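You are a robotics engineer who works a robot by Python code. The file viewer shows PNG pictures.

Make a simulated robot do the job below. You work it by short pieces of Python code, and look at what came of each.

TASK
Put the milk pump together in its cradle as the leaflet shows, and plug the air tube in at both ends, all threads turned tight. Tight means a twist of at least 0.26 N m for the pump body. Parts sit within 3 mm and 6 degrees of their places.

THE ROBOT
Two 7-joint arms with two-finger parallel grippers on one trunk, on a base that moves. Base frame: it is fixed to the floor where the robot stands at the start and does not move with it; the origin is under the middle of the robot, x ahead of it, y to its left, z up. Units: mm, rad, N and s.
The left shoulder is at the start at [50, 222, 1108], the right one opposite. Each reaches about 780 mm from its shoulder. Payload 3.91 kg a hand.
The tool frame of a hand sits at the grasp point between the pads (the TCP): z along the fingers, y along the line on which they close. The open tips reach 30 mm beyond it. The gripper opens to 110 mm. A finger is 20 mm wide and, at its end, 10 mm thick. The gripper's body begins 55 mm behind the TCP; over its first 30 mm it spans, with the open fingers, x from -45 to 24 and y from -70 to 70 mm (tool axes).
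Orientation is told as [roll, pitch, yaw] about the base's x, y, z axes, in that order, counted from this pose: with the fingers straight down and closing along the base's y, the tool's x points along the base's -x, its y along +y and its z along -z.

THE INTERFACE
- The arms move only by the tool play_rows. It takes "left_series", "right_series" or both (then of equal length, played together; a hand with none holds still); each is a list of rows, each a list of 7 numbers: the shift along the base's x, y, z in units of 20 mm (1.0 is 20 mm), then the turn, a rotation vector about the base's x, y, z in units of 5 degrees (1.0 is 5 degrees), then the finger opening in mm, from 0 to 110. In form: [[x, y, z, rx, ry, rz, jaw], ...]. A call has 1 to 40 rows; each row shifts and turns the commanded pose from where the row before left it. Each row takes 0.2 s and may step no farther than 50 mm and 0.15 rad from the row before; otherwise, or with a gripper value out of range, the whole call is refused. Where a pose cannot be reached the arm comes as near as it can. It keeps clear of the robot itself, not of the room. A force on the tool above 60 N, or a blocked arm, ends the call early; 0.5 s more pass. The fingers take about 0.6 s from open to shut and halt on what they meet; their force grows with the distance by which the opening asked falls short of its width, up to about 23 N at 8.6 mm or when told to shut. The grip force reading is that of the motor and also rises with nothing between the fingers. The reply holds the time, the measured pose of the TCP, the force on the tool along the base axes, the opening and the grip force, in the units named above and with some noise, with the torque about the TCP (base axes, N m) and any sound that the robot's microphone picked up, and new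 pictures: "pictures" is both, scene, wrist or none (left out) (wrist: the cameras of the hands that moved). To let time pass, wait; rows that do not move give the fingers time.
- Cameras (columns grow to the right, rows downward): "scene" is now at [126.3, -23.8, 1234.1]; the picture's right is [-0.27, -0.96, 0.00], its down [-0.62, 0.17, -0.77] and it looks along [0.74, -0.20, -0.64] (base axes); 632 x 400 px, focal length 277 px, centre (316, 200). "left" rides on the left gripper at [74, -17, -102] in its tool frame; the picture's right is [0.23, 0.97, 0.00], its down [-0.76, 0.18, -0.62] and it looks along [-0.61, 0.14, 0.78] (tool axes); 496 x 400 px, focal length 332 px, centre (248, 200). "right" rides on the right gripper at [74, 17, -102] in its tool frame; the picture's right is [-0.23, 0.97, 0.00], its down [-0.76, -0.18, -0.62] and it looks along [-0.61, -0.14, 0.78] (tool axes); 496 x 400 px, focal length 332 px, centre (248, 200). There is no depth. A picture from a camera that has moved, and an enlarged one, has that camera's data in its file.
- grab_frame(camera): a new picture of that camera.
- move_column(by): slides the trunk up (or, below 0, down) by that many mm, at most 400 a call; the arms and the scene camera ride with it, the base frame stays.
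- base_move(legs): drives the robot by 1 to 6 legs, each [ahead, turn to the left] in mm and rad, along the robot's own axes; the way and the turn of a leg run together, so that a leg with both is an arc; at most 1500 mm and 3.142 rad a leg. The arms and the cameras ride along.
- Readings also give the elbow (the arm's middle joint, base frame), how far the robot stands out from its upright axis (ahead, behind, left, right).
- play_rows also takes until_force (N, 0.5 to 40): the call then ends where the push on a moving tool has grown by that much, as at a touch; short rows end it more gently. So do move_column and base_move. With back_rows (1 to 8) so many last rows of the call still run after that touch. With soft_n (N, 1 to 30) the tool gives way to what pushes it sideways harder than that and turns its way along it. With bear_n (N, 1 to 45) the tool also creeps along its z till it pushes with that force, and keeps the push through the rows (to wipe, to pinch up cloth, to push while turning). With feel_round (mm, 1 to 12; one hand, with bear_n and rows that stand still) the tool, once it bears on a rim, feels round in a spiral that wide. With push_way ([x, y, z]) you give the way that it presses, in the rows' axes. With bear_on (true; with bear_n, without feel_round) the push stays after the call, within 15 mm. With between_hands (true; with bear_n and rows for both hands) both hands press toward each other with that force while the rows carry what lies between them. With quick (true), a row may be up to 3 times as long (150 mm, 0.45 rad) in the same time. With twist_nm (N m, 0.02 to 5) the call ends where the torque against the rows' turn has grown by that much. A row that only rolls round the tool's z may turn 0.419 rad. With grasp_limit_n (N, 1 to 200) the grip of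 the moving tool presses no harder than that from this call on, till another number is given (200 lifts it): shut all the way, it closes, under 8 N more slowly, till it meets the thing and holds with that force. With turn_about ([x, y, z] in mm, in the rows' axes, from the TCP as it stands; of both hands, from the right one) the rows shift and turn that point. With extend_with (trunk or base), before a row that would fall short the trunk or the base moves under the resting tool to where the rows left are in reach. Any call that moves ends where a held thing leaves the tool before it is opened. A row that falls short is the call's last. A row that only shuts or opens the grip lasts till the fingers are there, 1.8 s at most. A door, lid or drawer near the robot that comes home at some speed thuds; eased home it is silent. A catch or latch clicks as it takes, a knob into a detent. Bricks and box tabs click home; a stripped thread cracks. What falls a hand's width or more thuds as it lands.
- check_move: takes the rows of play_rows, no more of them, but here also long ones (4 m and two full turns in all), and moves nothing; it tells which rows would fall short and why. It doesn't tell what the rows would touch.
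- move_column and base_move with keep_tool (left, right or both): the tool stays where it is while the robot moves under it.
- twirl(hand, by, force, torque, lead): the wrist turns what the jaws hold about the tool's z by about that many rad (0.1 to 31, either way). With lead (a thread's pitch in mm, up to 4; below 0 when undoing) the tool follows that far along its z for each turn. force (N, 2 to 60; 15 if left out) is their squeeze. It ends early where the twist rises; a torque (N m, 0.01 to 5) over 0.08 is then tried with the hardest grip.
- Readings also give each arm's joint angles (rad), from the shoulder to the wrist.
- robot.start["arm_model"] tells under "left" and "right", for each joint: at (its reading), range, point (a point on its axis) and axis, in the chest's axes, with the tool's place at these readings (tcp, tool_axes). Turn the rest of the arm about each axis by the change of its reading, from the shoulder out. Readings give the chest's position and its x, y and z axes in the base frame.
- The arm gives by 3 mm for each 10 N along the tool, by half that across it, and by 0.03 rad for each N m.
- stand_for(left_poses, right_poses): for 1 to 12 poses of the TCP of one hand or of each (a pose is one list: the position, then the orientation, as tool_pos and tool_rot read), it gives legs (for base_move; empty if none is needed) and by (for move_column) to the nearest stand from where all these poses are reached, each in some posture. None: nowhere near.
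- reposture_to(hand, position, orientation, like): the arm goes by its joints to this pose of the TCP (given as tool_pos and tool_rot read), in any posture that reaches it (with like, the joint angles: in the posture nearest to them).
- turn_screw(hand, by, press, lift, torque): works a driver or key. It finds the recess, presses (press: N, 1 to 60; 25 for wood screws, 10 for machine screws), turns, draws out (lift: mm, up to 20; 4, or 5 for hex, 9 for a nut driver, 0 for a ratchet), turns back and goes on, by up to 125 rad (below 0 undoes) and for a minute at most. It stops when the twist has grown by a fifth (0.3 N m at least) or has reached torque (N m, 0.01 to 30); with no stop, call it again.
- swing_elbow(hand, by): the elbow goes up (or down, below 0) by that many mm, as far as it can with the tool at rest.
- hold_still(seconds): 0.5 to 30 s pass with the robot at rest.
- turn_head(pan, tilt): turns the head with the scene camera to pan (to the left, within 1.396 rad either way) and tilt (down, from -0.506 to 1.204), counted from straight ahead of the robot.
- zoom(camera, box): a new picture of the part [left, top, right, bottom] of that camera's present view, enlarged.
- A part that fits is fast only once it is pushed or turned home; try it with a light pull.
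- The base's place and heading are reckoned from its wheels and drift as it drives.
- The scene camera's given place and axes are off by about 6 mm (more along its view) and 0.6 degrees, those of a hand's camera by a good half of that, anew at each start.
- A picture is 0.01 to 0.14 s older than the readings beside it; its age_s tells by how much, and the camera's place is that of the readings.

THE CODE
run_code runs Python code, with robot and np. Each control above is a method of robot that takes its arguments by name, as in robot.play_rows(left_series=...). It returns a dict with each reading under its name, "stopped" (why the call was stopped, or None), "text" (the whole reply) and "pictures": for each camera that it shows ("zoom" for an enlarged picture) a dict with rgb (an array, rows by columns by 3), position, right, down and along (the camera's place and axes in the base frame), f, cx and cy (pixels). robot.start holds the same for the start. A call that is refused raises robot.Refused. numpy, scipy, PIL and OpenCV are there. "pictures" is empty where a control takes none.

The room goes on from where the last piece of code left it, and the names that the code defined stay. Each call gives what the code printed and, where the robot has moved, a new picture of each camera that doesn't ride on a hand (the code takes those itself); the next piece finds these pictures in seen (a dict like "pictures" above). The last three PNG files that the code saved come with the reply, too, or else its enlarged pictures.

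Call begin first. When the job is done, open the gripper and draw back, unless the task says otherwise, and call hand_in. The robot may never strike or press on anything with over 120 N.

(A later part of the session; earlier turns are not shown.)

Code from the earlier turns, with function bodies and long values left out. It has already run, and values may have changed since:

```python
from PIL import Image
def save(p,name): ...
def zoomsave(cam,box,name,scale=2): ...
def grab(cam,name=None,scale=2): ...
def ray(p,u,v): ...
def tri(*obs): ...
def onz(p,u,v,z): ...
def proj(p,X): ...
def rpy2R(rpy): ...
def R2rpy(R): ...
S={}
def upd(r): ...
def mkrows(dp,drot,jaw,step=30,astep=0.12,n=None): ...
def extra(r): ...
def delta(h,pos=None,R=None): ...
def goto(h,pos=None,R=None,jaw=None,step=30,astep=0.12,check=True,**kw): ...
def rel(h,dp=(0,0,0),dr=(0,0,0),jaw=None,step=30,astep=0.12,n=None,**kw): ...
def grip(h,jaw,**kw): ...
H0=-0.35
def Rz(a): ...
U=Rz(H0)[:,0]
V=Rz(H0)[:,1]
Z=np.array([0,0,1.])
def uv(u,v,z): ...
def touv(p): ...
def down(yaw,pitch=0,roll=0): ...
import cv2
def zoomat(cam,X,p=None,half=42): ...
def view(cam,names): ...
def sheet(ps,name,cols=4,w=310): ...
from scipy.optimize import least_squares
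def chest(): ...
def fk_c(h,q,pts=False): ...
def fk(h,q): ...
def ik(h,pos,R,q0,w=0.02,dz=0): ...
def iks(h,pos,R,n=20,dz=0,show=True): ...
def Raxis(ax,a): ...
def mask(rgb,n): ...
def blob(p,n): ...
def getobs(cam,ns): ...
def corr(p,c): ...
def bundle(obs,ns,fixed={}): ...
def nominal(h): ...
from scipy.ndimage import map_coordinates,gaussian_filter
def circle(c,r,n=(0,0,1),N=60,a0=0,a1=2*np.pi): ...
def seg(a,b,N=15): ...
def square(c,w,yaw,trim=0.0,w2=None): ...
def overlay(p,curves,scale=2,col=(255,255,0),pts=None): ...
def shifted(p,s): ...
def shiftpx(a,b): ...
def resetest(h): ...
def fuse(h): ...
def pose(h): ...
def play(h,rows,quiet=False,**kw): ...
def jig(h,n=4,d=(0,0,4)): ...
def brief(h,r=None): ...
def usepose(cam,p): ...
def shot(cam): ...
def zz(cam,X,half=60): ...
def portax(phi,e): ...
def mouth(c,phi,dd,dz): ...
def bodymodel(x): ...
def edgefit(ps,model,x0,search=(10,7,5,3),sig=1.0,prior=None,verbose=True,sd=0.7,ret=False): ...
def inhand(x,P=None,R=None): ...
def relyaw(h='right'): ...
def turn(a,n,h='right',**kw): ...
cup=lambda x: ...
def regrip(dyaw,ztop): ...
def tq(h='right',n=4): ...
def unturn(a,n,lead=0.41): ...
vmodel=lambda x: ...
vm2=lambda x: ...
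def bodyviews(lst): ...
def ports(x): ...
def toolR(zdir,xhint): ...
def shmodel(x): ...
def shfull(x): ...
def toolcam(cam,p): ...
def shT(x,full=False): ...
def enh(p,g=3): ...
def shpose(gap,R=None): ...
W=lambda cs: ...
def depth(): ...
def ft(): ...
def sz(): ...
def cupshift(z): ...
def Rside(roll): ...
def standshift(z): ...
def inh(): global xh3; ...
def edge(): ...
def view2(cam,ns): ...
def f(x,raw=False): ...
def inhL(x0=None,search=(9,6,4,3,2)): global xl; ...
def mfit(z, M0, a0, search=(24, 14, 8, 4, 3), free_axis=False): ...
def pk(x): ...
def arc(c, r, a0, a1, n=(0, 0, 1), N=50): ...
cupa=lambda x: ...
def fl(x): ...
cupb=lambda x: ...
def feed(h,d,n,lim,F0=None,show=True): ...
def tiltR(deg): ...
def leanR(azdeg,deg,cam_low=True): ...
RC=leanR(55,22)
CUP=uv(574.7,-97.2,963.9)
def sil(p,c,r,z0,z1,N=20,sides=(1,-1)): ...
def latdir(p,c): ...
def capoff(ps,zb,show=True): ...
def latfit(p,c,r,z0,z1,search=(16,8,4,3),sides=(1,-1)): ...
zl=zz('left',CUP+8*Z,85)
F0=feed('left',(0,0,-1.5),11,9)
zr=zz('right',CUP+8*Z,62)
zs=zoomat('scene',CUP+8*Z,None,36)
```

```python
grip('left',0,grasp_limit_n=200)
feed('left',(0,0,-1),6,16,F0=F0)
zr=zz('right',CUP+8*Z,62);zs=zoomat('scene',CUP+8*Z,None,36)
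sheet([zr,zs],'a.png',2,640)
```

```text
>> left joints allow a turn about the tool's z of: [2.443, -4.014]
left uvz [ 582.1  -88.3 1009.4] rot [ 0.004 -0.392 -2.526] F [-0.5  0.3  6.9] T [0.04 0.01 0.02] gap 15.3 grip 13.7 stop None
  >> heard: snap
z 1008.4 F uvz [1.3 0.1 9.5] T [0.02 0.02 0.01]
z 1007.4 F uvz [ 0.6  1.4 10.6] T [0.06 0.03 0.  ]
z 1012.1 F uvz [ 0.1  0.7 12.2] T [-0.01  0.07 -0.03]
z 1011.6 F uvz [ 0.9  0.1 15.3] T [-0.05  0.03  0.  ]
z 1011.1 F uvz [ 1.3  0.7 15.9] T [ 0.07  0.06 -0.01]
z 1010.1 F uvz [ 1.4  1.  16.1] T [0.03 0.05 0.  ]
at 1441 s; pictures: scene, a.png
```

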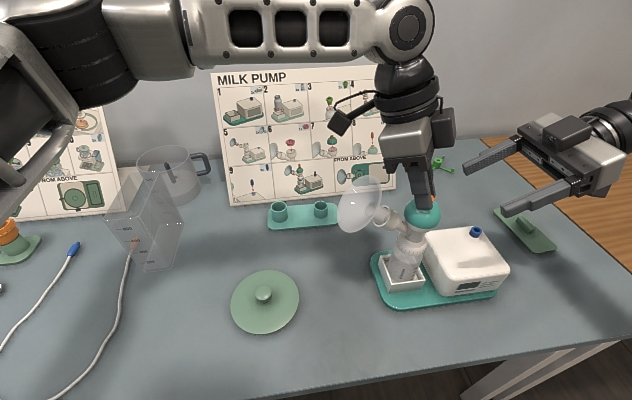

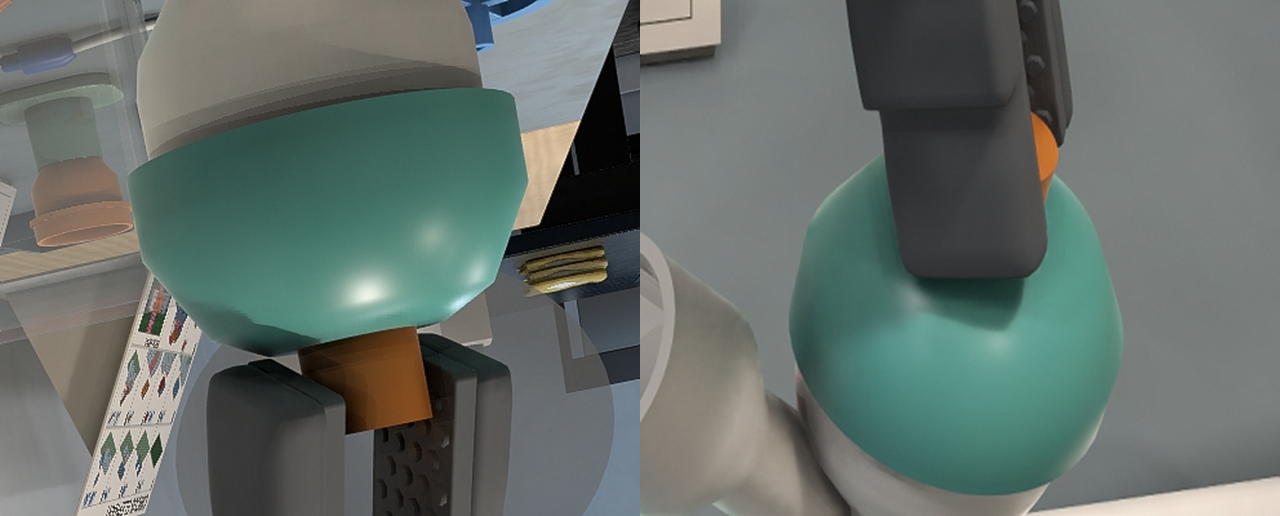

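```python
for i in range(12):
    rel('left',(0,0,1),quiet=True);F=tq('left',2)[1]-F0;print(F.round(1))
    if F[2]<0.8: break
za=zz('right',CUP-20*Z,90)
rel('left',(0,0,2.5),quiet=True);print('lift',(tq('left',2)[1]-F0).round(1))
zb=zz('right',CUP-20*Z,90)
rel('left',(0,0,-3),quiet=True);print('down',(tq('left',2)[1]-F0).round(1))
d=np.abs(za['rgb'].astype(int)-zb['rgb'].astype(int)).astype(np.uint8)
sheet([za,zb,np.clip(d.astype(int)*3,0,255).astype(np.uint8)],'a.png',3,500)
```

```text
[ 0.5 -0.3 15.6]
[ 0.7  0.4 13.6]
[ 0.2 -0.3 11.6]
[0.7 0.8 9.1]
[ 0.6 -0.1  9.2]
[0.9 0.5 7.3]
[1.  0.3 5.4]
[ 0.5 -0.3  3. ]
[ 0.5 -0.2  1.6]
[ 1.  -0.   2.8]
[ 1.1 -0.2  0.6]
lift [ 0.6 -0.2 -1.3]
down [ 0.4 -0.4 -0.2]
at 1460 s; pictures: scene, a.png
```

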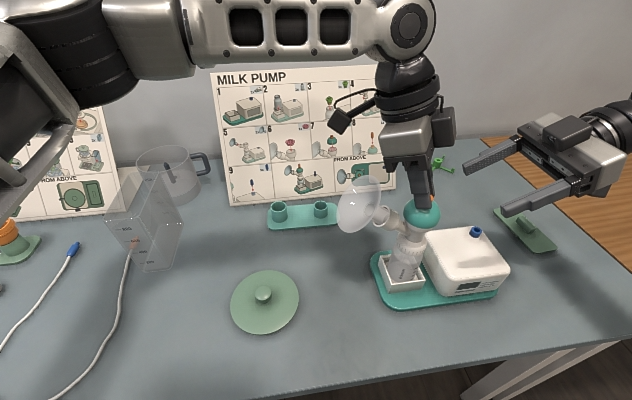

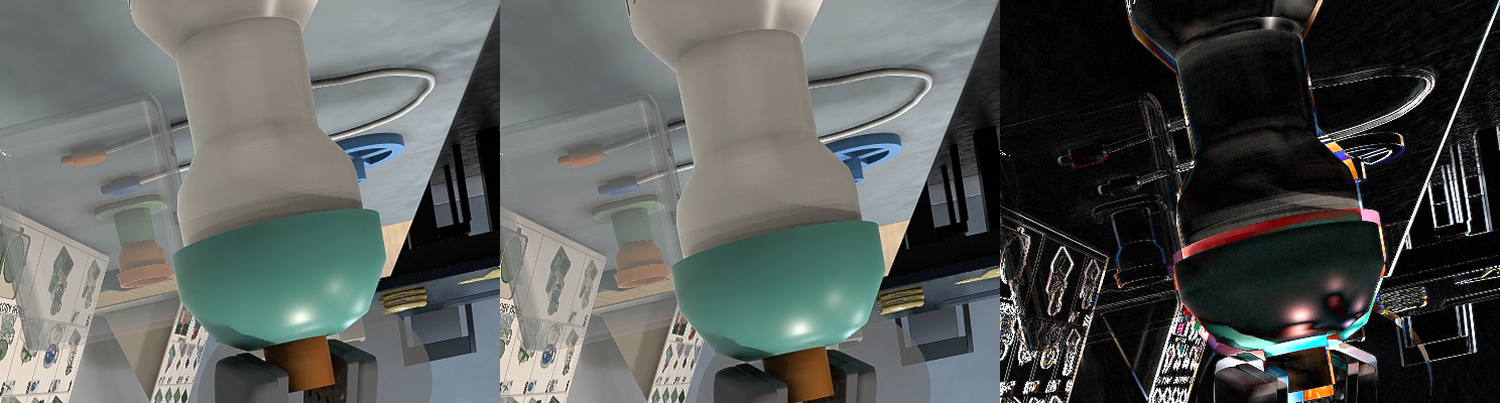

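```python
feed('left',(0,0,-1),3,1.5,F0=F0)
grip('left',40)
rel('left',(0,0,25),step=6)
OP=np.r_[CUP[:2],993]
jig('left',2,d=(0,0,3))
z1=zz('left',OP,50)
rel('left',(0,0,35),step=10)
zr=zz('right',CUP+5*Z,90);zs=zoomat('scene',CUP-50*Z,None,90)
sheet([z1,zr,zs],'a.png',3,500)
```

```text
z 1011.4 F uvz [ 0.2 -0.6  2.3] T [ 0.   -0.01  0.02]
  >> left joints allow a turn about the tool's z of: [2.443, -4.014]
left uvz [ 582.1  -87.8 1011.5] rot [ 0.001 -0.388 -2.525] F [-0.4  0.1 -0.2] T [0.02 0.   0.  ] gap 40.2 grip 0.0 stop None
  >> left joints allow a turn about the tool's z of: [2.443, -4.014]
left uvz [ 582.   -88.1 1036.8] rot [ 0.001 -0.388 -2.525] F [-0.1 -0.1  0.2] T [-0.03  0.02 -0.02] gap 40.2 grip 0.1 stop None
  >> left joints allow a turn about the tool's z of: [2.443, -4.014]
left uvz [ 582.   -88.2 1071.7] rot [ 0.004 -0.389 -2.525] F [-0.2  0.  -0.6] T [ 0.   -0.01 -0.01] gap 40.2 grip 0.0 stop None
at 1466 s; pictures: scene, a.png
```

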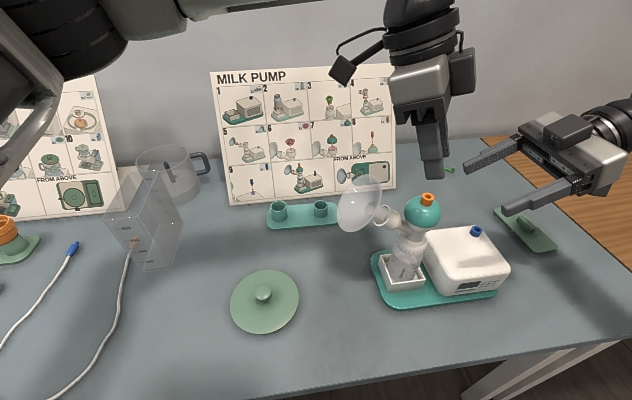

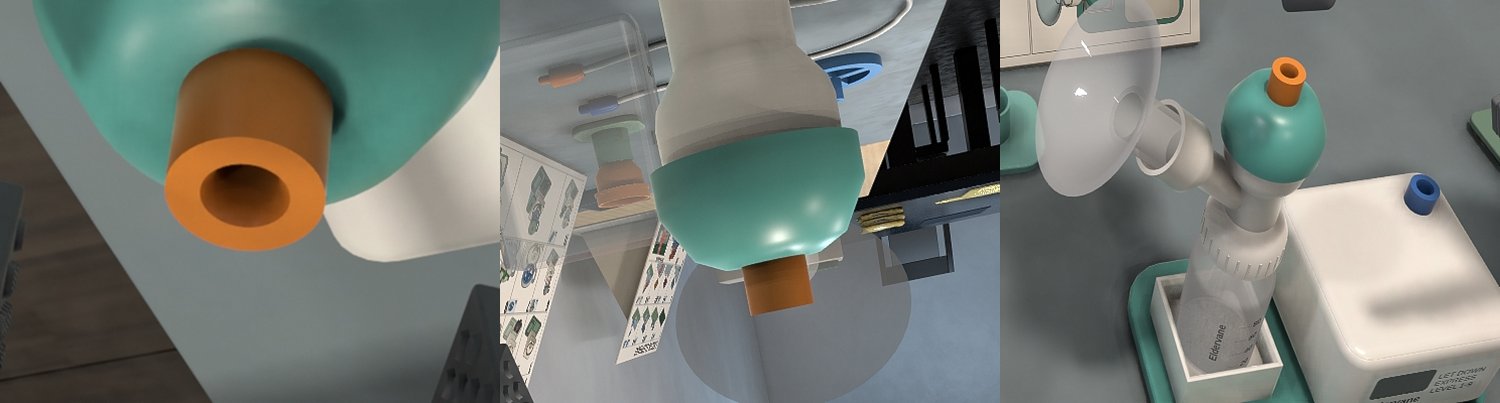

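```python
rel('left',(0,0,40))
goto('left',uv(640,120,1110),RC)
RL=down(H0+np.pi)
goto('left',uv(600,330,1080),RL)
goto('left',uv(620,490,1020),RL,jaw=60)
jig('left',2)
pA=shot('left')
r=robot.turn_head(pan=0.95,tilt=0.8);upd(r)
ps=grab('scene')
Image.fromarray(cv2.resize(pA['rgb'],None,fx=2,fy=2,interpolation=cv2.INTER_CUBIC)).save('a.png')
print(touv(ps['position']),S['left_joint angles'])
```

```text
>> left joints allow a turn about the tool's z of: [2.443, -4.014]
left uvz [ 582.1  -88.4 1111.7] rot [ 0.002 -0.389 -2.525] F [ 0.3  0.7 -0.8] T [0. 0. 0.] gap 40.2 grip 0.0 stop None
  >> left joints allow a turn about the tool's z of: [2.269, -4.363]
left uvz [ 639.5  120.8 1109.7] rot [ 0.004 -0.384 -2.535] F [ 0.2  0.2 -0.4] T [ 0.02 -0.02 -0.01] gap 40.2 grip 0.0 stop None
  >> left joints allow a turn about the tool's z of: [1.047, -4.887]
left uvz [ 600.2  329.8 1079.7] rot [0.001 0.004 2.786] F [-0.1 -0.4  0.8] T [-0.03  0.    0.01] gap 40.2 grip 0.0 stop None
  >> left joints allow a turn about the tool's z of: [0.349, -5.585]
left uvz [ 620.3  490.3 1020.2] rot [-0.003  0.002  2.792] F [ 0.  -0.6  0.1] T [0.02 0.04 0.02] gap 60.1 grip 0.1 stop None
[ 306.785  165.106 1240.2  ] [1.831, 1.751, -1.487, 1.977, 1.66, -1.901, -2.585]
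at 1477 s; pictures: scene, a.png
```

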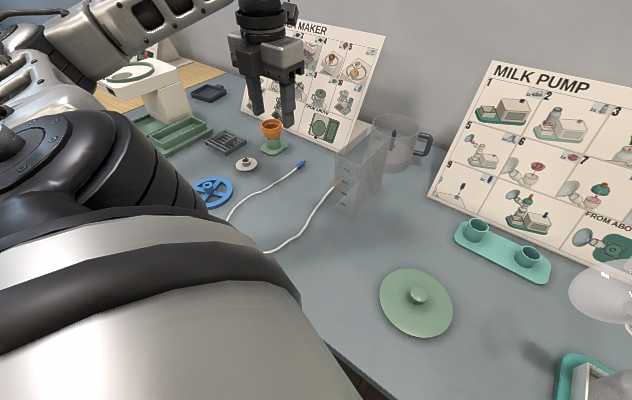

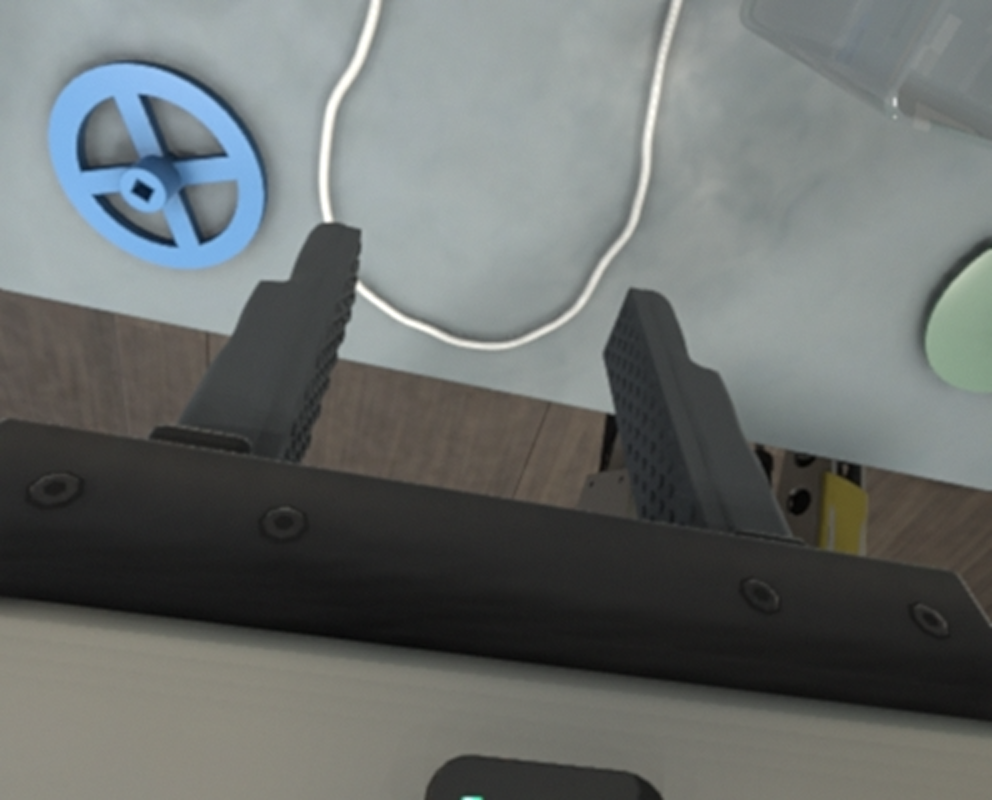

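```python
rel('left',dr=(0,0,np.pi/2),astep=0.14)
RL=down(H0)
goto('left',uv(680,500,1020),RL,astep=0.14)
jig('left',2)
pA=shot('left')
goto('left',uv(735,545,920),RL)
jig('left',2)
BP=uv(745,542,787)
p1=shot('left');z1=zz('left',BP,50)
goto('left',uv(700,560,860),RL)
jig('left',2)
p2=shot('left');z2=zz('left',BP,60)
sheet([pA,p1,z1,z2],'a.png',2,640)
```

```text
>> left joints allow a turn about the tool's z of: [1.92, -4.014]
left uvz [ 620.2  489.8 1020.9] rot [-0.003  0.001 -1.916] F [-0.1  0.3  0.1] T [ 0.   -0.02  0.02] gap 60.1 grip 0.2 stop None
  >> left joints allow a turn about the tool's z of: [3.316, -2.443]
left uvz [ 680.2  500.1 1020. ] rot [ 0.003  0.002 -0.355] F [ 0.9 -0.5 -0.3] T [ 0.04 -0.03  0.  ] gap 60.1 grip 0.1 stop None
  >> left joints allow a turn about the tool's z of: [3.142, -2.793]
left uvz [735.3 545.3 920. ] rot [ 0.     0.    -0.351] F [ 0.  -0.2  0.5] T [ 0.03 -0.03  0.  ] gap 60.1 grip 0.1 stop None
  >> left joints allow a turn about the tool's z of: [3.142, -2.793]
left uvz [699.9 559.9 859.9] rot [ 0.001 -0.002 -0.351] F [-1.  -0.2 -0.1] T [-0.02 -0.03  0.03] gap 60.1 grip 0.1 stop None
at 1493 s; pictures: scene, a.png
```

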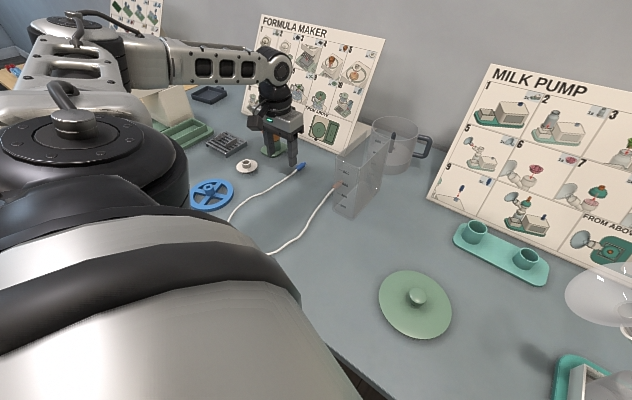

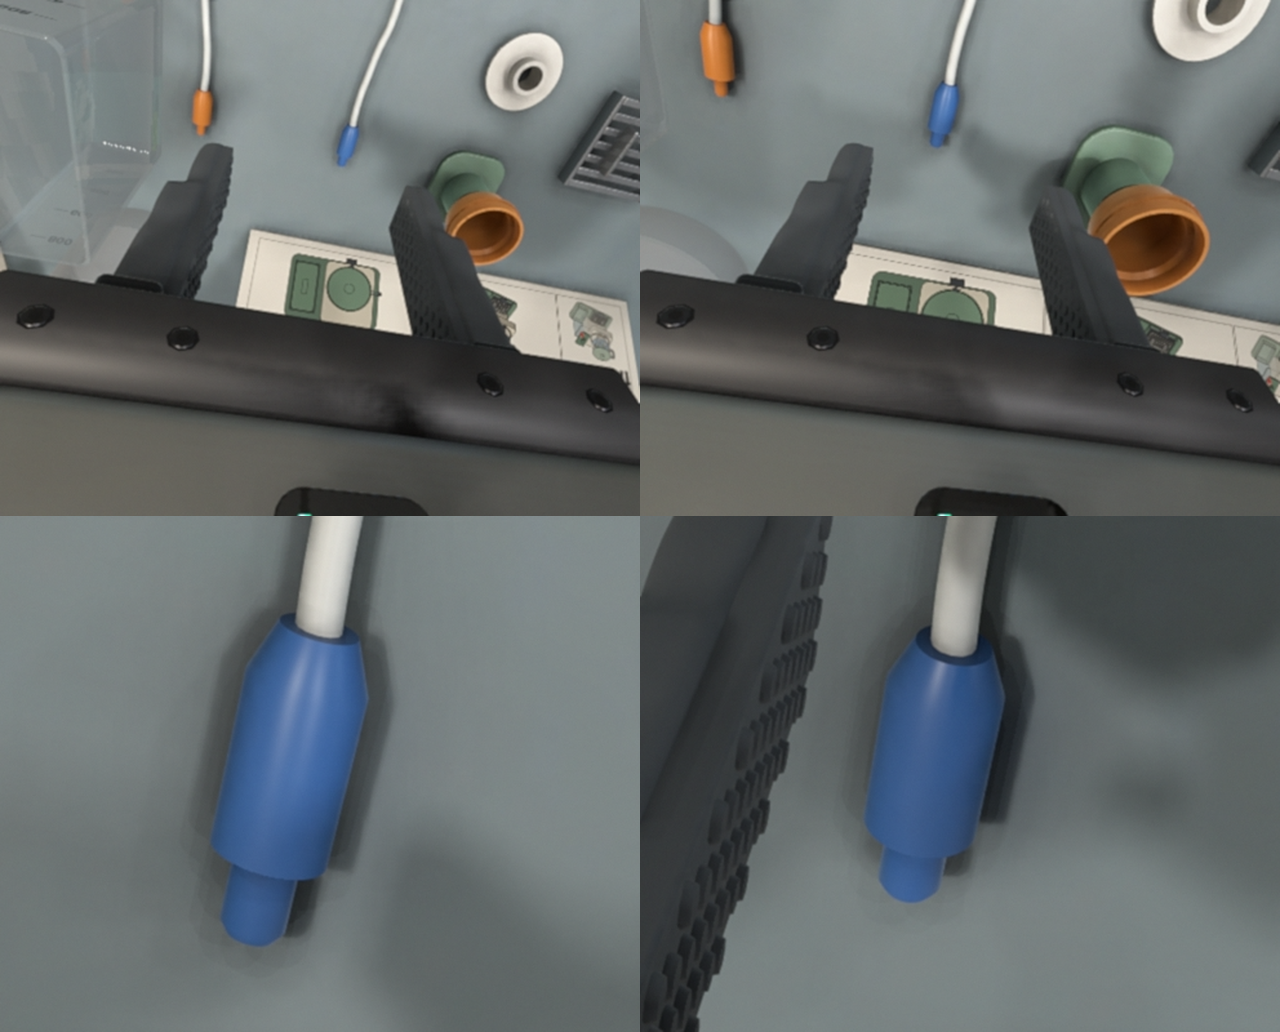

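```python
def edgefit2(ps,model,x0,search=(10,7,5,3),sig=1.0,prior=None,verbose=True,sd=0.7,ret=False):
    nx=len(x0);x=np.r_[np.array(x0,float),np.zeros(2*len(ps))];G=[gaussian_filter(p['rgb'].astype(float),(sig,sig,0)) for p in ps]
    cams=lambda x:[shifted(p,x[nx+2*k:nx+2*k+2]) for k,p in enumerate(ps)]
    for sr in search:
        T=[]
        for k,(p,g) in enumerate(zip(cams(x),G)):
            for j,c in enumerate(model(x[:nx],p)):
                q=proj(p,c);t=np.gradient(q,axis=0);t/=np.linalg.norm(t,axis=1)[:,None]+1e-9;n=np.stack([t[:,1],-t[:,0]],1)
                ss=np.arange(-sr,sr+.01,0.25);P=q[:,None]+ss[None,:,None]*n[:,None]
                I=np.stack([map_coordinates(g[...,ch],[P[...,1]-.5,P[...,0]-.5],order=1,mode='nearest') for ch in range(3)],-1)
                if p.get('chroma',True): I=np.concatenate([I*0.35,(I-I.mean(-1,keepdims=True))/(I.mean(-1,keepdims=True)+25)*200],-1)
                D=np.linalg.norm(I[:,4:]-I[:,:-4],axis=-1);i=D.argmax(1);s=ss[2:-2][i]
                ok=(D.max(1)>2)&(i>0)&(i<D.shape[1]-1)&(q[:,0]>3)&(q[:,1]>3)&(q[:,0]<g.shape[1]-3)&(q[:,1]<g.shape[0]-3)
                T.append((k,j,ok,q+s[:,None]*n,n))
        def f(x):
            cm=cams(x);cs=[model(x[:nx],p) for p in cm];e=np.concatenate([(((proj(cm[k],cs[k][j])-t)*n).sum(1))[ok] for k,j,ok,t,n in T])
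            e=np.sign(e)*np.sqrt(2*0.49*(np.sqrt(1+e*e/0.49)-1))
            e=[e,x[nx:]/sd*2.5]
            if prior is not None: e.append(prior(x[:nx]))
            return np.concatenate(e)
        s=least_squares(f,x,x_scale='jac');x=s.x
    if verbose: print('fit',x[:nx],'median res px %.2f'%np.median(np.abs(s.fun)),'n',len(s.fun),'shifts',x[nx:].round(1))
    return (x[:nx],cams(x)) if ret else x[:nx]
def cyl(p,P,a,r0,s0,r1,s1,N=15):
    out=[];w=P+a*(s0+s1)/2-p['position'];w=w-(w@a)*a;D=np.linalg.norm(w);w/=D;l=np.cross(a,w)
    for sg in (1,-1):
        pts=[]
        for r,s in ((r0,s0),(r1,s1)):
            k=r/D;pts.append(P+a*s+r*(sg*np.sqrt(1-k*k)*l-k*w))
        out.append(np.linspace(pts[0],pts[1],N))
    return out
def ringarc(p,P,a,r,s,a0,a1,N=15):
    w=P+a*s-p['position'];w=w-(w@a)*a;w/=np.linalg.norm(w);l=np.cross(a,w);t=np.linspace(a0,a1,N)
    return P+a*s+r*(np.outer(np.cos(t),-w)+np.outer(np.sin(t),l))
PD=dict(r1=7.0,r2=4.0,Lb=22,Lt=10,Lall=28,r0=4.6)
def plugc(p,P,a,d=None,full=True):
    d=d or PD
    cs=cyl(p,P,a,d['r1'],-d['Lb']+1,d['r1'],-1)+cyl(p,P,a,d['r2'],5,d['r2'],d['Lt']-2,8)
    cs+=[ringarc(p,P,a,d['r1'],0,-1.4,1.4)]
    if full: cs+=cyl(p,P,a,d['r0']+(d['r1']-d['r0'])*.15,-d['Lall']+(d['Lall']-d['Lb'])*.15,d['r0']+(d['r1']-d['r0'])*.85,-d['Lall']+(d['Lall']-d['Lb'])*.85,8)+[ringarc(p,P,a,d['r2']-0.5,d['Lt'],-1,1,10)]
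    return cs
s=496/640
tail,res=tri((z1,320*s,(628-516)*s),(z2,(954-640)*s,(645-516)*s));print(touv(tail),res)
sh,res=tri((z1,271*s,(858-516)*s),(z2,(920-640)*s,(830-516)*s));print(touv(sh),res)
a=(sh-tail);print(np.linalg.norm(a));a/=np.linalg.norm(a)
keys=['r1','r2','Lb','Lt','r0']
def pm(x,p):
    d=dict(PD);d.update(zip(keys,x[5:10]));d['Lall']=x[10]
    a=portax(x[3],x[4])
    return plugc(p,x[:3],a,d)+[ringarc(p,x[:3],a,d['r0'],-d['Lall'],-1.2,1.2)]
x0=np.r_[sh,np.arctan2(a[1],a[0]),0,[PD[k] for k in keys],np.linalg.norm(sh-tail)]
xb,cm=edgefit2([z1,z2],pm,x0,search=(12,8,5,3),ret=True)
print(touv(xb[:3]),xb[3]-H0)
sheet([overlay(p,pm(xb,p)) for p in cm],'a.png',2,640)
```

```text
[729.715 540.315 786.494] [0.0, 0.0]
[755.89  540.242 787.464] [0.1, 0.1]
26.193396580811505
fit [895.444 248.075 785.854  -0.363   0.019   6.998   3.947  20.041   9.825   4.259  26.519] median res px 0.29 n 195 shifts [-0.  -0.1  0.   0.1]
[756.091 540.08  785.854] -0.012966109623287092
at 1493 s; pictures: a.png
```

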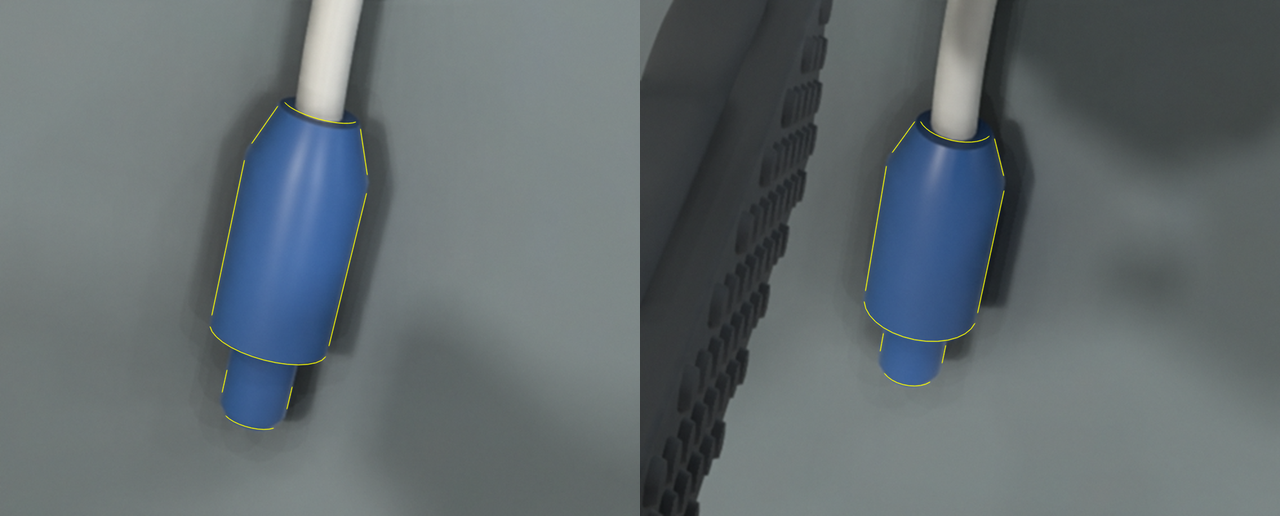

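```python
PD.update(r1=7.0,r2=3.97,Lb=20,Lt=10,Lall=26,r0=4.5)
def azv(deg): return np.cos(np.radians(deg))*U+np.sin(np.radians(deg))*V
def pickR(azdeg,alpha):  # tip along az, hand leaning back over the tube, camera on top
    t=azv(azdeg);a=np.radians(alpha);return toolR(np.cos(a)*t-np.sin(a)*Z,np.sin(a)*t+np.cos(a)*Z)
print(S['right_joint angles'])
for sp in [(540,45),(500,20)]:
    for az in (0,-30,-60,-90):
        R=pickR(az,50);print('right pick',sp,az);iks('right',uv(*sp,787)-R[:,2]*24,R,n=10)
for az in (-90,-120):
    R=leanR(az,50);print('right ins',az);iks('right',uv(604,-242,880)-R[:,2]*24,R,n=10)
for az in (20,40,60):
    R=leanR(az,50);print('left ins',az);iks('left',uv(575,-97,1005)-R[:,2]*24,R,n=10)
for sp in [(640,440),(600,330)]:
    for az in (0,30,-30):
        R=pickR(az,50);print('left pick',sp,az);iks('left',uv(*sp,787)-R[:,2]*24,R,n=10)
```

```text
[1.264, 0.918, -1.18, 1.356, 2.433, -1.553, -1.452]
right pick (540, 45) 0
   [ 0.825  0.333 -1.635  2.126  0.116 -1.582 -1.73 ] margin 0.39 elbow [ 355.057 -239.291  932.871]
   [-0.15  -0.058 -0.8    2.126  2.721  1.402  0.353] margin 0.14 elbow [160.214 -59.804 833.996]
right pick (540, 45) -30
   [ 1.376 -0.084 -2.074  1.923 -2.431  1.706  2.395] margin 0.30 elbow [ 465.956 -148.598 1062.618]
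   [ 0.075 -0.101 -1.046  1.924 -0.655 -1.751 -2.106] margin 0.26 elbow [224.72  -64.483 836.286]
right pick (540, 45) -60
   [ 1.36  -0.236 -2.018  1.626 -2.111  1.829  2.704] margin 0.17 elbow [ 469.823 -102.703 1061.153]
   [ 1.379 -0.245 -2.033  1.627  1.053 -1.811 -0.427] margin 0.16 elbow [ 470.993 -100.617 1066.285]
   [ 0.103 -0.346 -0.966  1.627 -0.873 -1.945 -1.752] margin 0.05 elbow [253.413  -0.824 857.363]
right pick (540, 45) -90
   [ 1.358 -0.332 -1.996  1.297  1.333 -1.865 -0.188] margin 0.07 elbow [ 469.197  -73.959 1063.107]
   [ 1.348 -0.328 -1.985  1.296 -1.824  1.875  2.95 ] margin 0.05 elbow [ 468.625  -74.912 1060.3  ]
right pick (500, 20) 0
   [ 0.846  0.444 -1.742  2.277  0.065 -1.612 -1.643] margin 0.24 elbow [ 340.237 -267.842  942.876]
   [-0.277  0.046 -0.774  2.276  2.727  1.379  0.329] margin 0.14 elbow [115.161 -77.721 838.542]
   [-0.58  -0.334 -0.572  2.277 -0.487 -1.158  3.002] margin 0.00 elbow [ 81.99   46.352 887.558]
right pick (500, 20) -30
   [-0.108 -0.036 -1.     2.092 -0.756 -1.697 -2.198] margin 0.31 elbow [167.844 -66.328 832.804]
   [ 1.382 -0.032 -2.137  2.092 -2.459  1.768  2.512] margin 0.24 elbow [ 462.82  -164.429 1062.817]
right pick (500, 20) -60
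   [ 1.44  -0.202 -2.107  1.826  1.108 -1.794 -0.262] margin 0.20 elbow [ 473.44  -114.965 1081.499]
   [ 1.386 -0.173 -2.068  1.825 -2.088  1.849  2.849] margin 0.15 elbow [ 470.103 -122.564 1066.491]
   [-0.1   -0.302 -0.93   1.826 -1.025 -1.878 -1.869] margin 0.10 elbow [196.684   4.314 849.835]
right pick (500, 20) -90
   [ 1.429 -0.252 -2.061  1.543  1.414 -1.815 -0.024] margin 0.15 elbow [ 473.581  -99.517 1079.79 ]
right ins -90
   [ 1.344  0.783 -1.558  0.98  -0.757  1.522  1.335] margin 0.48 elbow [ 326.806 -353.651 1078.921]
   [ 1.139  0.749 -1.124  0.981  2.097 -1.645 -1.709] margin 0.36 elbow [ 322.583 -345.548 1040.762]
   [ 1.686 -0.048  2.318  0.98   1.407  1.835  0.466] margin 0.17 elbow [ 461.986 -192.364 1150.017]
   [ 1.676 -0.057  2.291  0.98  -1.709 -1.849 -2.678] margin 0.16 elbow [ 462.889 -190.132 1147.461]
right ins -120
   [ 1.115  1.078 -1.299  1.481 -0.932  1.023  1.857] margin 0.98 elbow [ 237.231 -384.689 1064.651]
   [ 0.705  0.926 -0.649  1.481  1.86  -1.269 -1.15 ] margin 0.74 elbow [ 235.071 -360.326  995.999]
   [ 1.84  -0.14   2.365  1.481 -1.481 -1.613 -2.618] margin 0.20 elbow [ 463.347 -163.273 1194.219]
   [-1.124  2.335  0.411  1.481  0.178  0.793  1.153] margin 0.03 elbow [ 302.894 -360.212 1204.033]
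left ins 20
   [ 1.63   0.014 -1.644  0.859 -0.607  1.608  1.519] margin 0.40 elbow [ 595.597  215.168 1145.313]
   [ 1.966 -0.174 -2.51   0.858 -2.862 -1.542 -2.013] margin 0.00 elbow [ 559.438  177.301 1226.192]
left ins 40
   [ 1.6    0.252 -1.571  1.268 -0.732  1.233  1.892] margin 0.65 elbow [ 613.518  283.639 1137.728]
   [ 1.355  0.203 -1.172  1.268  2.035 -1.434 -1.093] margin 0.57 elbow [ 606.615  272.449 1073.419]
   [ 2.106  0.008 -2.457  1.268 -2.823 -1.111 -1.861] margin 0.04 elbow [ 565.597  230.914 1267.538]
left ins 60
   [ 1.717  0.402 -1.721  1.591 -0.794  0.812  2.247] margin 0.76 elbow [ 613.751  329.369 1167.137]
   [ 1.277  0.341 -1.13   1.591  1.798 -1.189 -0.652] margin 0.74 elbow [ 606.576  315.1   1054.151]
   [ 2.242  0.095 -2.482  1.59  -2.658 -0.709 -1.787] margin 0.08 elbow [ 553.596  262.554 1301.7  ]
left pick (640, 440) 0
   [-0.867  0.785  0.463  2.277  0.425 -0.925 -2.448] margin 0.24 elbow [248.607 573.708 983.187]
   [-0.558  0.314  0.572  2.277 -2.663  1.174  0.12 ] margin 0.20 elbow [222.669 461.783 882.92 ]
   [ 1.598 -0.045  2.377  2.276  2.747  1.397 -2.325] margin 0.11 elbow [ 601.451  230.431 1122.921]
left pick (640, 440) 30
   [ 0.204  1.522 -0.979  2.306  0.245 -1.307 -1.092] margin 0.21 elbow [ 426.839  599.271 1100.928]
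   [-0.988  1.869  0.066  2.306 -2.862  1.22   2.381] margin 0.00 elbow [ 487.334  566.451 1161.1  ]
   [ 1.586  1.51  -2.38   2.303 -2.862  1.29   2.108] margin 0.00 elbow [ 440.728  594.488 1115.108]
left pick (640, 440) -30
   [ 0.247  1.86  -1.254  2.093  2.277  0.193  2.338] margin 0.42 elbow [ 398.919  602.348 1195.289]
   [-0.564  0.429  0.725  2.094 -2.093  1.21  -0.56 ] margin 0.42 elbow [237.708 492.353 897.092]
   [ 0.174  1.868 -1.198  2.094 -0.921 -0.211 -0.733] margin 0.42 elbow [ 403.877  600.068 1198.547]
   [ 1.568  0.157  2.26   2.093  2.315  1.604 -2.678] margin 0.31 elbow [ 614.206  290.844 1115.571]
left pick (600, 330) 0
   [ 0.149  1.404 -1.046  2.475 -0.023 -1.25  -1.397] margin 0.04 elbow [ 427.428  592.946 1064.916]
left pick (600, 330) 30
   [ 0.684  1.131 -1.474  2.402  0.214 -1.786 -0.981] margin 0.11 elbow [ 487.615  541.886 1018.275]
   [ 1.001  1.121 -1.819  2.402 -2.852  1.751  2.299] margin 0.01 elbow [ 513.895  531.921 1045.795]
left pick (600, 330) -30
   [-0.628  0.309  0.43   2.387 -2.454  1.165 -0.272] margin 0.13 elbow [205.931 463.433 891.041]
   [ 0.055  1.683 -1.021  2.387 -0.165 -0.6   -1.547] margin 0.13 elbow [ 419.913  602.817 1145.887]
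   [-0.653  1.846 -0.413  2.387  2.771  0.656  1.941] margin 0.09 elbow [ 464.127  578.738 1176.122]
at 1493 s; pictures: none, as the robot has not moved
```

```python
print(S['trunk travel left (down, up)'])
def flip(R): return R@np.diag([-1,-1,1])
for dz in (100,180):
  print('==== dz',dz)
  for sp,az in [((520,45),0),((520,45),-45)]:
    R=pickR(az,55);print('right pick',sp,az);iks('right',uv(*sp,787)-R[:,2]*24,R,n=8,dz=dz)
  R=leanR(-115,55);print('right ins');iks('right',uv(604,-242,880)-R[:,2]*24,R,n=8,dz=dz)
  R=leanR(35,50);print('left ins');iks('left',uv(575,-97,1005)-R[:,2]*24,R,n=8,dz=dz)
  for sp,az in [((640,450),0),((745,500),0)]:
    R=pickR(az,50);print('left pick',sp,az);iks('left',uv(*sp,787)-R[:,2]*24,R,n=8,dz=dz)
```

```text
[-371.0, 111.0]
==== dz 100
right pick (520, 45) 0
   [ 0.489  0.346 -1.512  1.9   -0.068 -1.369 -1.888] margin 0.61 elbow [ 282.772 -219.724  976.549]
right pick (520, 45) -45
   [ 1.046 -0.092 -2.065  1.61  -2.545  1.684  2.462] margin 0.31 elbow [ 431.368 -134.643 1073.429]
right ins
   [ 0.89   0.889 -1.224  1.138 -0.822  1.094  1.46 ] margin 0.91 elbow [ 264.287 -357.96  1107.297]
   [ 1.415 -0.102  2.185  1.138 -1.174 -1.757 -2.625] margin 0.25 elbow [ 461.593 -176.888 1171.623]
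   [ 1.477 -0.052  2.318  1.138  1.838  1.679  0.49 ] margin 0.25 elbow [ 460.345 -190.45  1187.684]
   [ 1.566  0.735 -2.536  1.138 -2.862 -0.956 -2.247] margin 0.00 elbow [ 336.819 -351.997 1211.742]
left ins
   [ 1.378  0.181 -1.55   1.127 -0.868  1.275  1.699] margin 0.58 elbow [ 605.005  264.598 1172.794]
   [ 1.865 -0.066 -2.515  1.126 -2.862 -1.107 -2.021] margin 0.00 elbow [ 582.055  203.446 1299.321]
left pick (640, 450) 0
   [-0.499  0.15   0.535  1.97  -2.693  0.897 -0.129] margin 0.17 elbow [216.279 413.913 963.887]
left pick (745, 500) 0
   [-0.251  0.497  0.417  1.59  -2.559  0.849 -0.049] margin 0.30 elbow [320.467 479.03  974.926]
==== dz 180
right pick (520, 45) 0
   [ 0.366  0.296 -1.482  1.613 -0.196 -1.125 -1.868] margin 0.70 elbow [ 258.557 -196.549 1038.447]
right pick (520, 45) -45
   [ 0.223 -0.048 -1.266  1.316 -0.405 -1.531 -1.386] margin 0.35 elbow [ 257.701  -89.788 1021.392]
right ins
   [ 0.799  0.698 -1.196  0.803 -0.809  1.143  1.237] margin 0.77 elbow [ 292.468 -322.757 1147.135]
   [1.182 0.004 2.178 0.802 2.082 1.638 0.587] margin 0.37 elbow [ 431.341 -200.561 1185.704]
   [ 0.67   0.039  0.828  0.803  0.377 -1.82  -2.05 ] margin 0.19 elbow [ 356.402 -185.182 1084.91 ]
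   [ 1.259  0.608 -2.422  0.803 -2.816 -1.049 -2.327] margin 0.05 elbow [ 353.008 -323.832 1217.519]
left ins
   [ 1.207  0.122 -1.52   0.978 -0.98   1.267  1.569] margin 0.52 elbow [ 587.927  251.71  1204.175]
   [ 1.662 -0.109 -2.566  0.989 -2.862 -1.071 -2.116] margin 0.00 elbow [ 584.816  190.116 1319.081]
left pick (640, 450) 0
   [ 0.011  1.229 -1.13   1.672 -0.459 -0.635 -1.042] margin 0.84 elbow [ 412.832  580.551 1192.32 ]
   [-0.277 -0.099  0.738  1.672 -2.632  0.792 -0.63 ] margin 0.23 elbow [ 249.385  328.698 1018.917]
   [-0.411  0.085  0.523  1.672 -2.655  0.679 -0.322] margin 0.21 elbow [ 232.022  388.417 1031.112]
left pick (745, 500) 0
   [ 0.256  1.155 -1.137  1.282 -0.174 -0.293 -1.321] margin 1.23 elbow [ 441.212  561.358 1178.842]
   [-0.162  0.45   0.331  1.282 -2.516  0.611 -0.196] margin 0.35 elbow [ 337.36   459.071 1044.402]
at 1493 s; pictures: none, as the robot has not moved
```

```python
BPl=xb.copy()
for az in (150,170,190):
  for low in (True,False):
    R=leanR(az,62,low);print('left ins blue',az,low);iks('left',uv(604,-242,880)-R[:,2]*24,R,n=12)
for az in (-90,-110):
    R=leanR(az,65);print('right ins orange',az);iks('right',uv(575,-97,1005)-R[:,2]*24,R,n=10)
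R=pickR(-90,65);print('right pick');iks('right',uv(490,90,787)-R[:,2]*24,R,n=12)
R=pickR(-70,65);print('right pick');iks('right',uv(490,70,787)-R[:,2]*24,R,n=12)
RT=leanR(180,15)
goto('left',uv(620,500,900),RT)
goto('left',uv(590,440,880),RT)
jig('left',2)
p1=shot('left')
Image.fromarray(overlay(p1,[np.array([uv(u,380,782.7),uv(u,470,782.7)]) for u in (560,580,600,620,640,660)]+[np.array([uv(550,v,782.7),uv(680,v,782.7)]) for v in (390,410,430,450)])).save('a.png')
```

```text
left ins blue 150 True
   [ 0.985 -0.356 -1.493  1.183 -0.103 -1.35   1.402] margin 0.05 elbow [495.833 135.75  979.912]
   [ 0.75  -0.401 -1.238  1.183  2.759  1.295 -1.969] margin 0.00 elbow [453.479 137.835 938.568]
   [ 1.363 -0.401 -1.903  1.183 -2.791  1.305 -1.366] margin 0.00 elbow [ 522.81   115.109 1067.63 ]
left ins blue 150 False
   [ 1.027 -0.354 -1.539  1.184 -0.052 -1.354 -1.698] margin 0.05 elbow [501.617 134.558 988.676]
   [ 0.749 -0.401 -1.237  1.184  2.757  1.294  1.171] margin 0.00 elbow [453.165 137.948 938.236]
   [ 1.364 -0.401 -1.904  1.184 -2.79   1.305  1.777] margin 0.00 elbow [ 522.865  115.1   1067.845]
left ins blue 170 True
left ins blue 170 False
left ins blue 190 True
left ins blue 190 False
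right ins orange -90
   [ 1.387  0.902 -1.419  1.579 -0.576  1.258  1.731] margin 0.75 elbow [ 297.651 -371.028 1095.611]
   [ 0.955  0.746 -0.756  1.579  2.184 -1.496 -1.161] margin 0.51 elbow [ 304.191 -342.293 1009.402]
   [-1.067  2.431  0.68   1.579  0.145  1.143  1.184] margin 0.08 elbow [ 323.557 -340.787 1228.318]
   [ 2.126 -0.324  2.566  1.578 -1.751 -1.926 -2.709] margin 0.00 elbow [ 444.631  -97.513 1265.565]
   [ 2.126 -0.324  2.566  1.578  1.391  1.926  0.432] margin 0.00 elbow [ 444.681  -97.491 1265.467]
right ins orange -110
   [ 1.334  1.098 -1.391  1.884 -0.707  0.858  1.991] margin 0.63 elbow [ 241.732 -389.157 1096.833]
   [ 0.69   0.822 -0.502  1.885  1.945 -1.24  -0.841] margin 0.63 elbow [ 253.203 -345.966  978.571]
   [-0.899  2.289  0.55   1.884  0.262  0.725  1.21 ] margin 0.25 elbow [ 273.267 -358.659 1242.529]
   [ 2.227 -0.376  2.566  1.884 -1.526 -1.808 -2.684] margin 0.00 elbow [ 431.476  -77.614 1287.106]
   [ 2.226 -0.376  2.566  1.884  1.616  1.808  0.457] margin 0.00 elbow [ 431.545  -77.589 1286.993]
right pick
   [ 1.381 -0.265 -1.923  1.566  1.383 -1.709  0.004] margin 0.14 elbow [ 471.569  -93.884 1069.237]
   [ 1.062 -0.193 -1.661  1.559 -2.119  2.007  3.002] margin 0.00 elbow [ 441.78  -104.693  987.311]
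right pick
   [ 1.416 -0.191 -1.964  1.751  1.249 -1.672 -0.217] margin 0.21 elbow [ 472.573 -116.985 1077.065]
   [ 1.36  -0.169 -1.923  1.751 -1.945  1.729  2.903] margin 0.10 elbow [ 469.059 -122.02  1061.637]
  >> left joints allow a turn about the tool's z of: [3.491, -2.443]
left uvz [619.6 500.  899.5] rot [-0.003 -0.263 -0.349] F [-0.1  0.4  0.6] T [ 0.05  0.   -0.01] gap 60.1 grip 0.1 stop None
  >> left joints allow a turn about the tool's z of: [3.84, -2.094]
left uvz [589.8 439.8 880.2] rot [-0.004 -0.262 -0.347] F [-0.6  0.   0.4] T [-0.03 -0.01 -0.02] gap 60.1 grip 0.0 stop None
at 1498 s; pictures: scene, a.png
```

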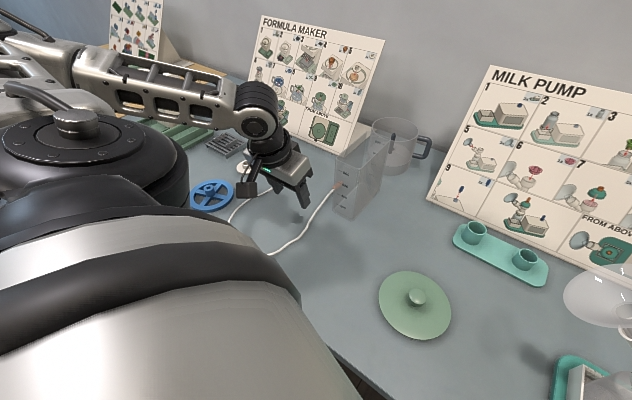

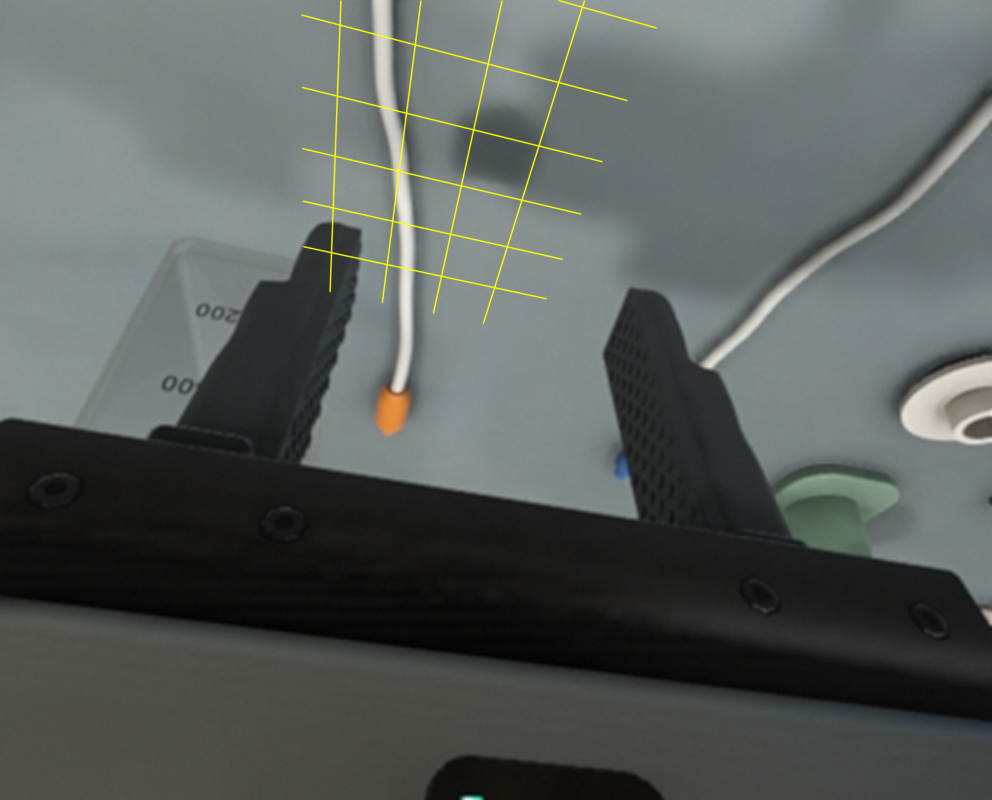

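```python
RT=leanR(188,17)
TP=uv(614,408.5,781.5)
G=TP-RT[:,2]*30
goto('left',G+30*Z,RT,jaw=24,step=15)
za=zz('left',TP,70)
r=goto('left',G-3*Z,RT,step=4,until_force=2.5)
print(tq('left',2)[1])
```

```text
>> left joints allow a turn about the tool's z of: [4.189, -1.745]
left uvz [605.5 407.2 840.2] rot [-0.003 -0.293 -0.212] F [ 0.1  0.1 -0.2] T [0.02 0.02 0.02] gap 24.1 grip 0.1 stop None
  >> left joints allow a turn about the tool's z of: [4.363, -1.571] | stopped in row 9 (left hand): the force on the tool changed by as much as was asked; the commanded pose now lies on the row's line, as far along as the tool got
left uvz [606.4 407.8 811.3] rot [ 0.002 -0.3   -0.213] F [-0.5  1.1 -0.1] T [-0.02 -0.03  0.03] gap 24.1 grip 0.0 stop stopped in row 9 (left hand): the force on the tool changed by as much as was asked; the commanded pose now lies on the row's line, as far along as the tool got
[0.15 0.2  0.1 ]
at 1503 s; pictures: scene, 2579_zoom.png
```

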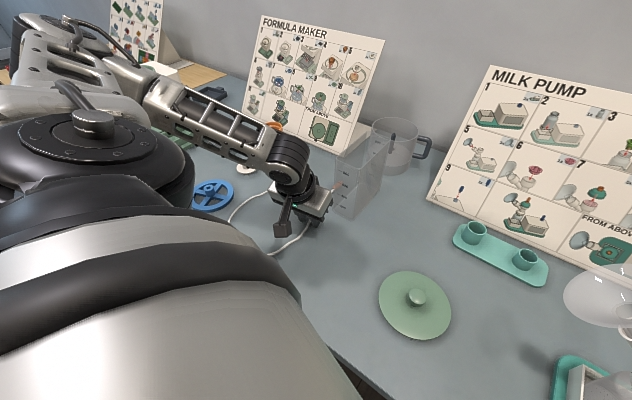

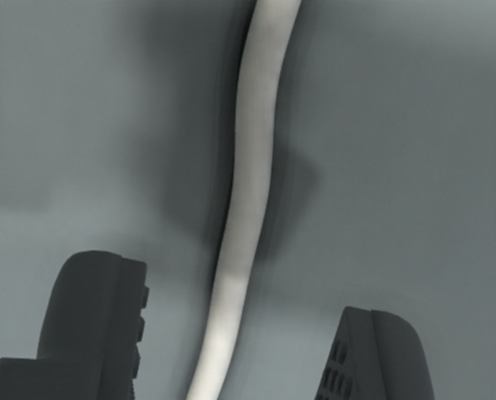

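```python
za=zz('left',TP,70)
grip('left',0,grasp_limit_n=12)
zb=zz('left',TP,70)
rel('left',30*Z-15*U,step=6,until_force=4)
p1=shot('left')
sheet([za,zb,p1],'a.png',3,500)
```

```text
>> left joints allow a turn about the tool's z of: [4.363, -1.571]
left uvz [606.4 407.8 811.3] rot [ 0.    -0.3   -0.213] F [-0.5 -0.4 -0.5] T [ 0.   -0.01  0.02] gap 4.4 grip 12.2 stop None
  >> left joints allow a turn about the tool's z of: [4.363, -1.745]
left uvz [591.6 407.2 841.9] rot [ 0.002 -0.3   -0.213] F [ 0.2  1.3 -0.5] T [0.02 0.01 0.01] gap 4.4 grip 11.9 stop None
at 1507 s; pictures: scene, a.png
```

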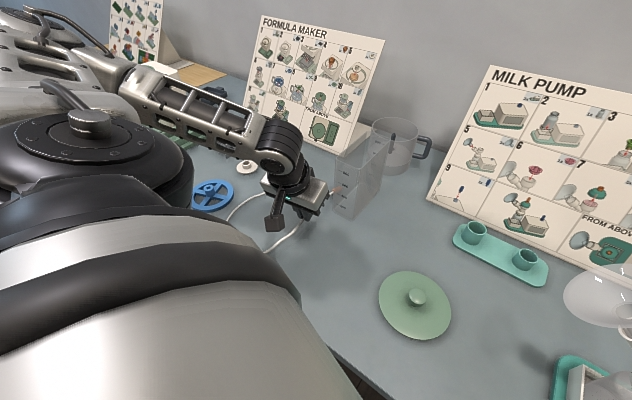

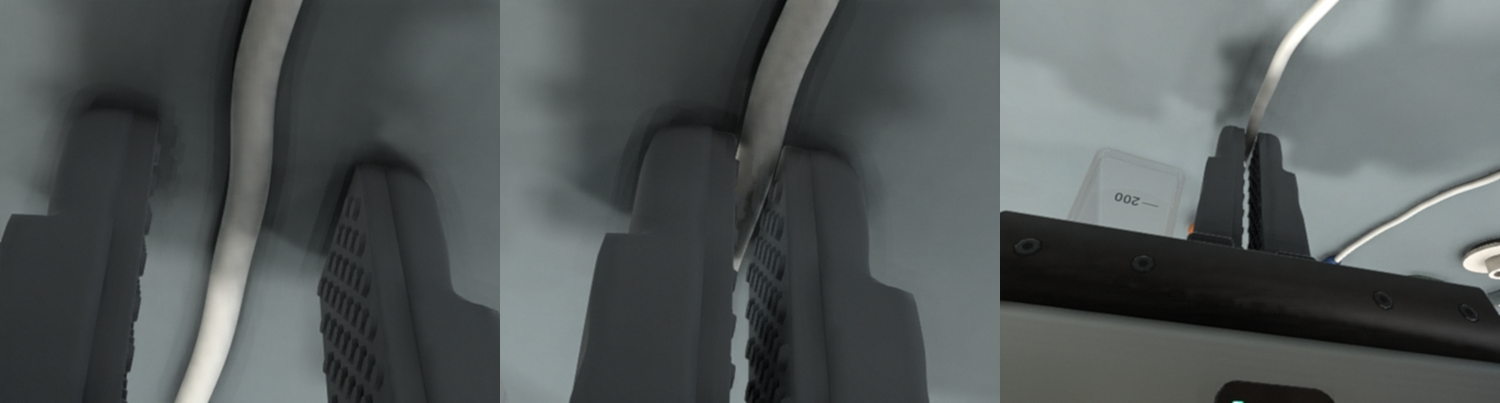

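```python
rel('left',45*Z-55*U-5*V,step=6,until_force=4)
z1=zoomat('scene',uv(620,430,800),None,90);p1=shot('left')
rel('left',40*Z-20*U-25*V,step=6,until_force=4)
z2=zoomat('scene',uv(600,420,820),None,90);p2=shot('left')
sheet([z1,p1,z2,p2],'a.png',2,620)
```

```text
>> left hand out of reach, approached as far as the arm can: row 8 (row 8: joint 4 at its end (1 is at the shoulder); short by 6.0 mm and 0.0 rad) | left joints allow a turn about the tool's z of: [4.363, -1.745]
left uvz [560.9 405.9 867.7] rot [ 0.005 -0.289 -0.217] F [-0.6 -0.1  0.1] T [ 0.01 -0.04 -0.02] gap 4.4 grip 12.3 stop None
  >> left hand out of reach, approached as far as the arm can: row 1 (row 1: joint 4 at its end (1 is at the shoulder); short by 4.0 mm and 0.0 rad) | left joints allow a turn about the tool's z of: [4.363, -1.745]
left uvz [561.6 404.8 869.5] rot [ 0.005 -0.289 -0.217] F [ 0.2 -0.4 -0.9] T [ 0.01 -0.01 -0.01] gap 4.4 grip 11.9 stop None
at 1511 s; pictures: scene, a.png
```

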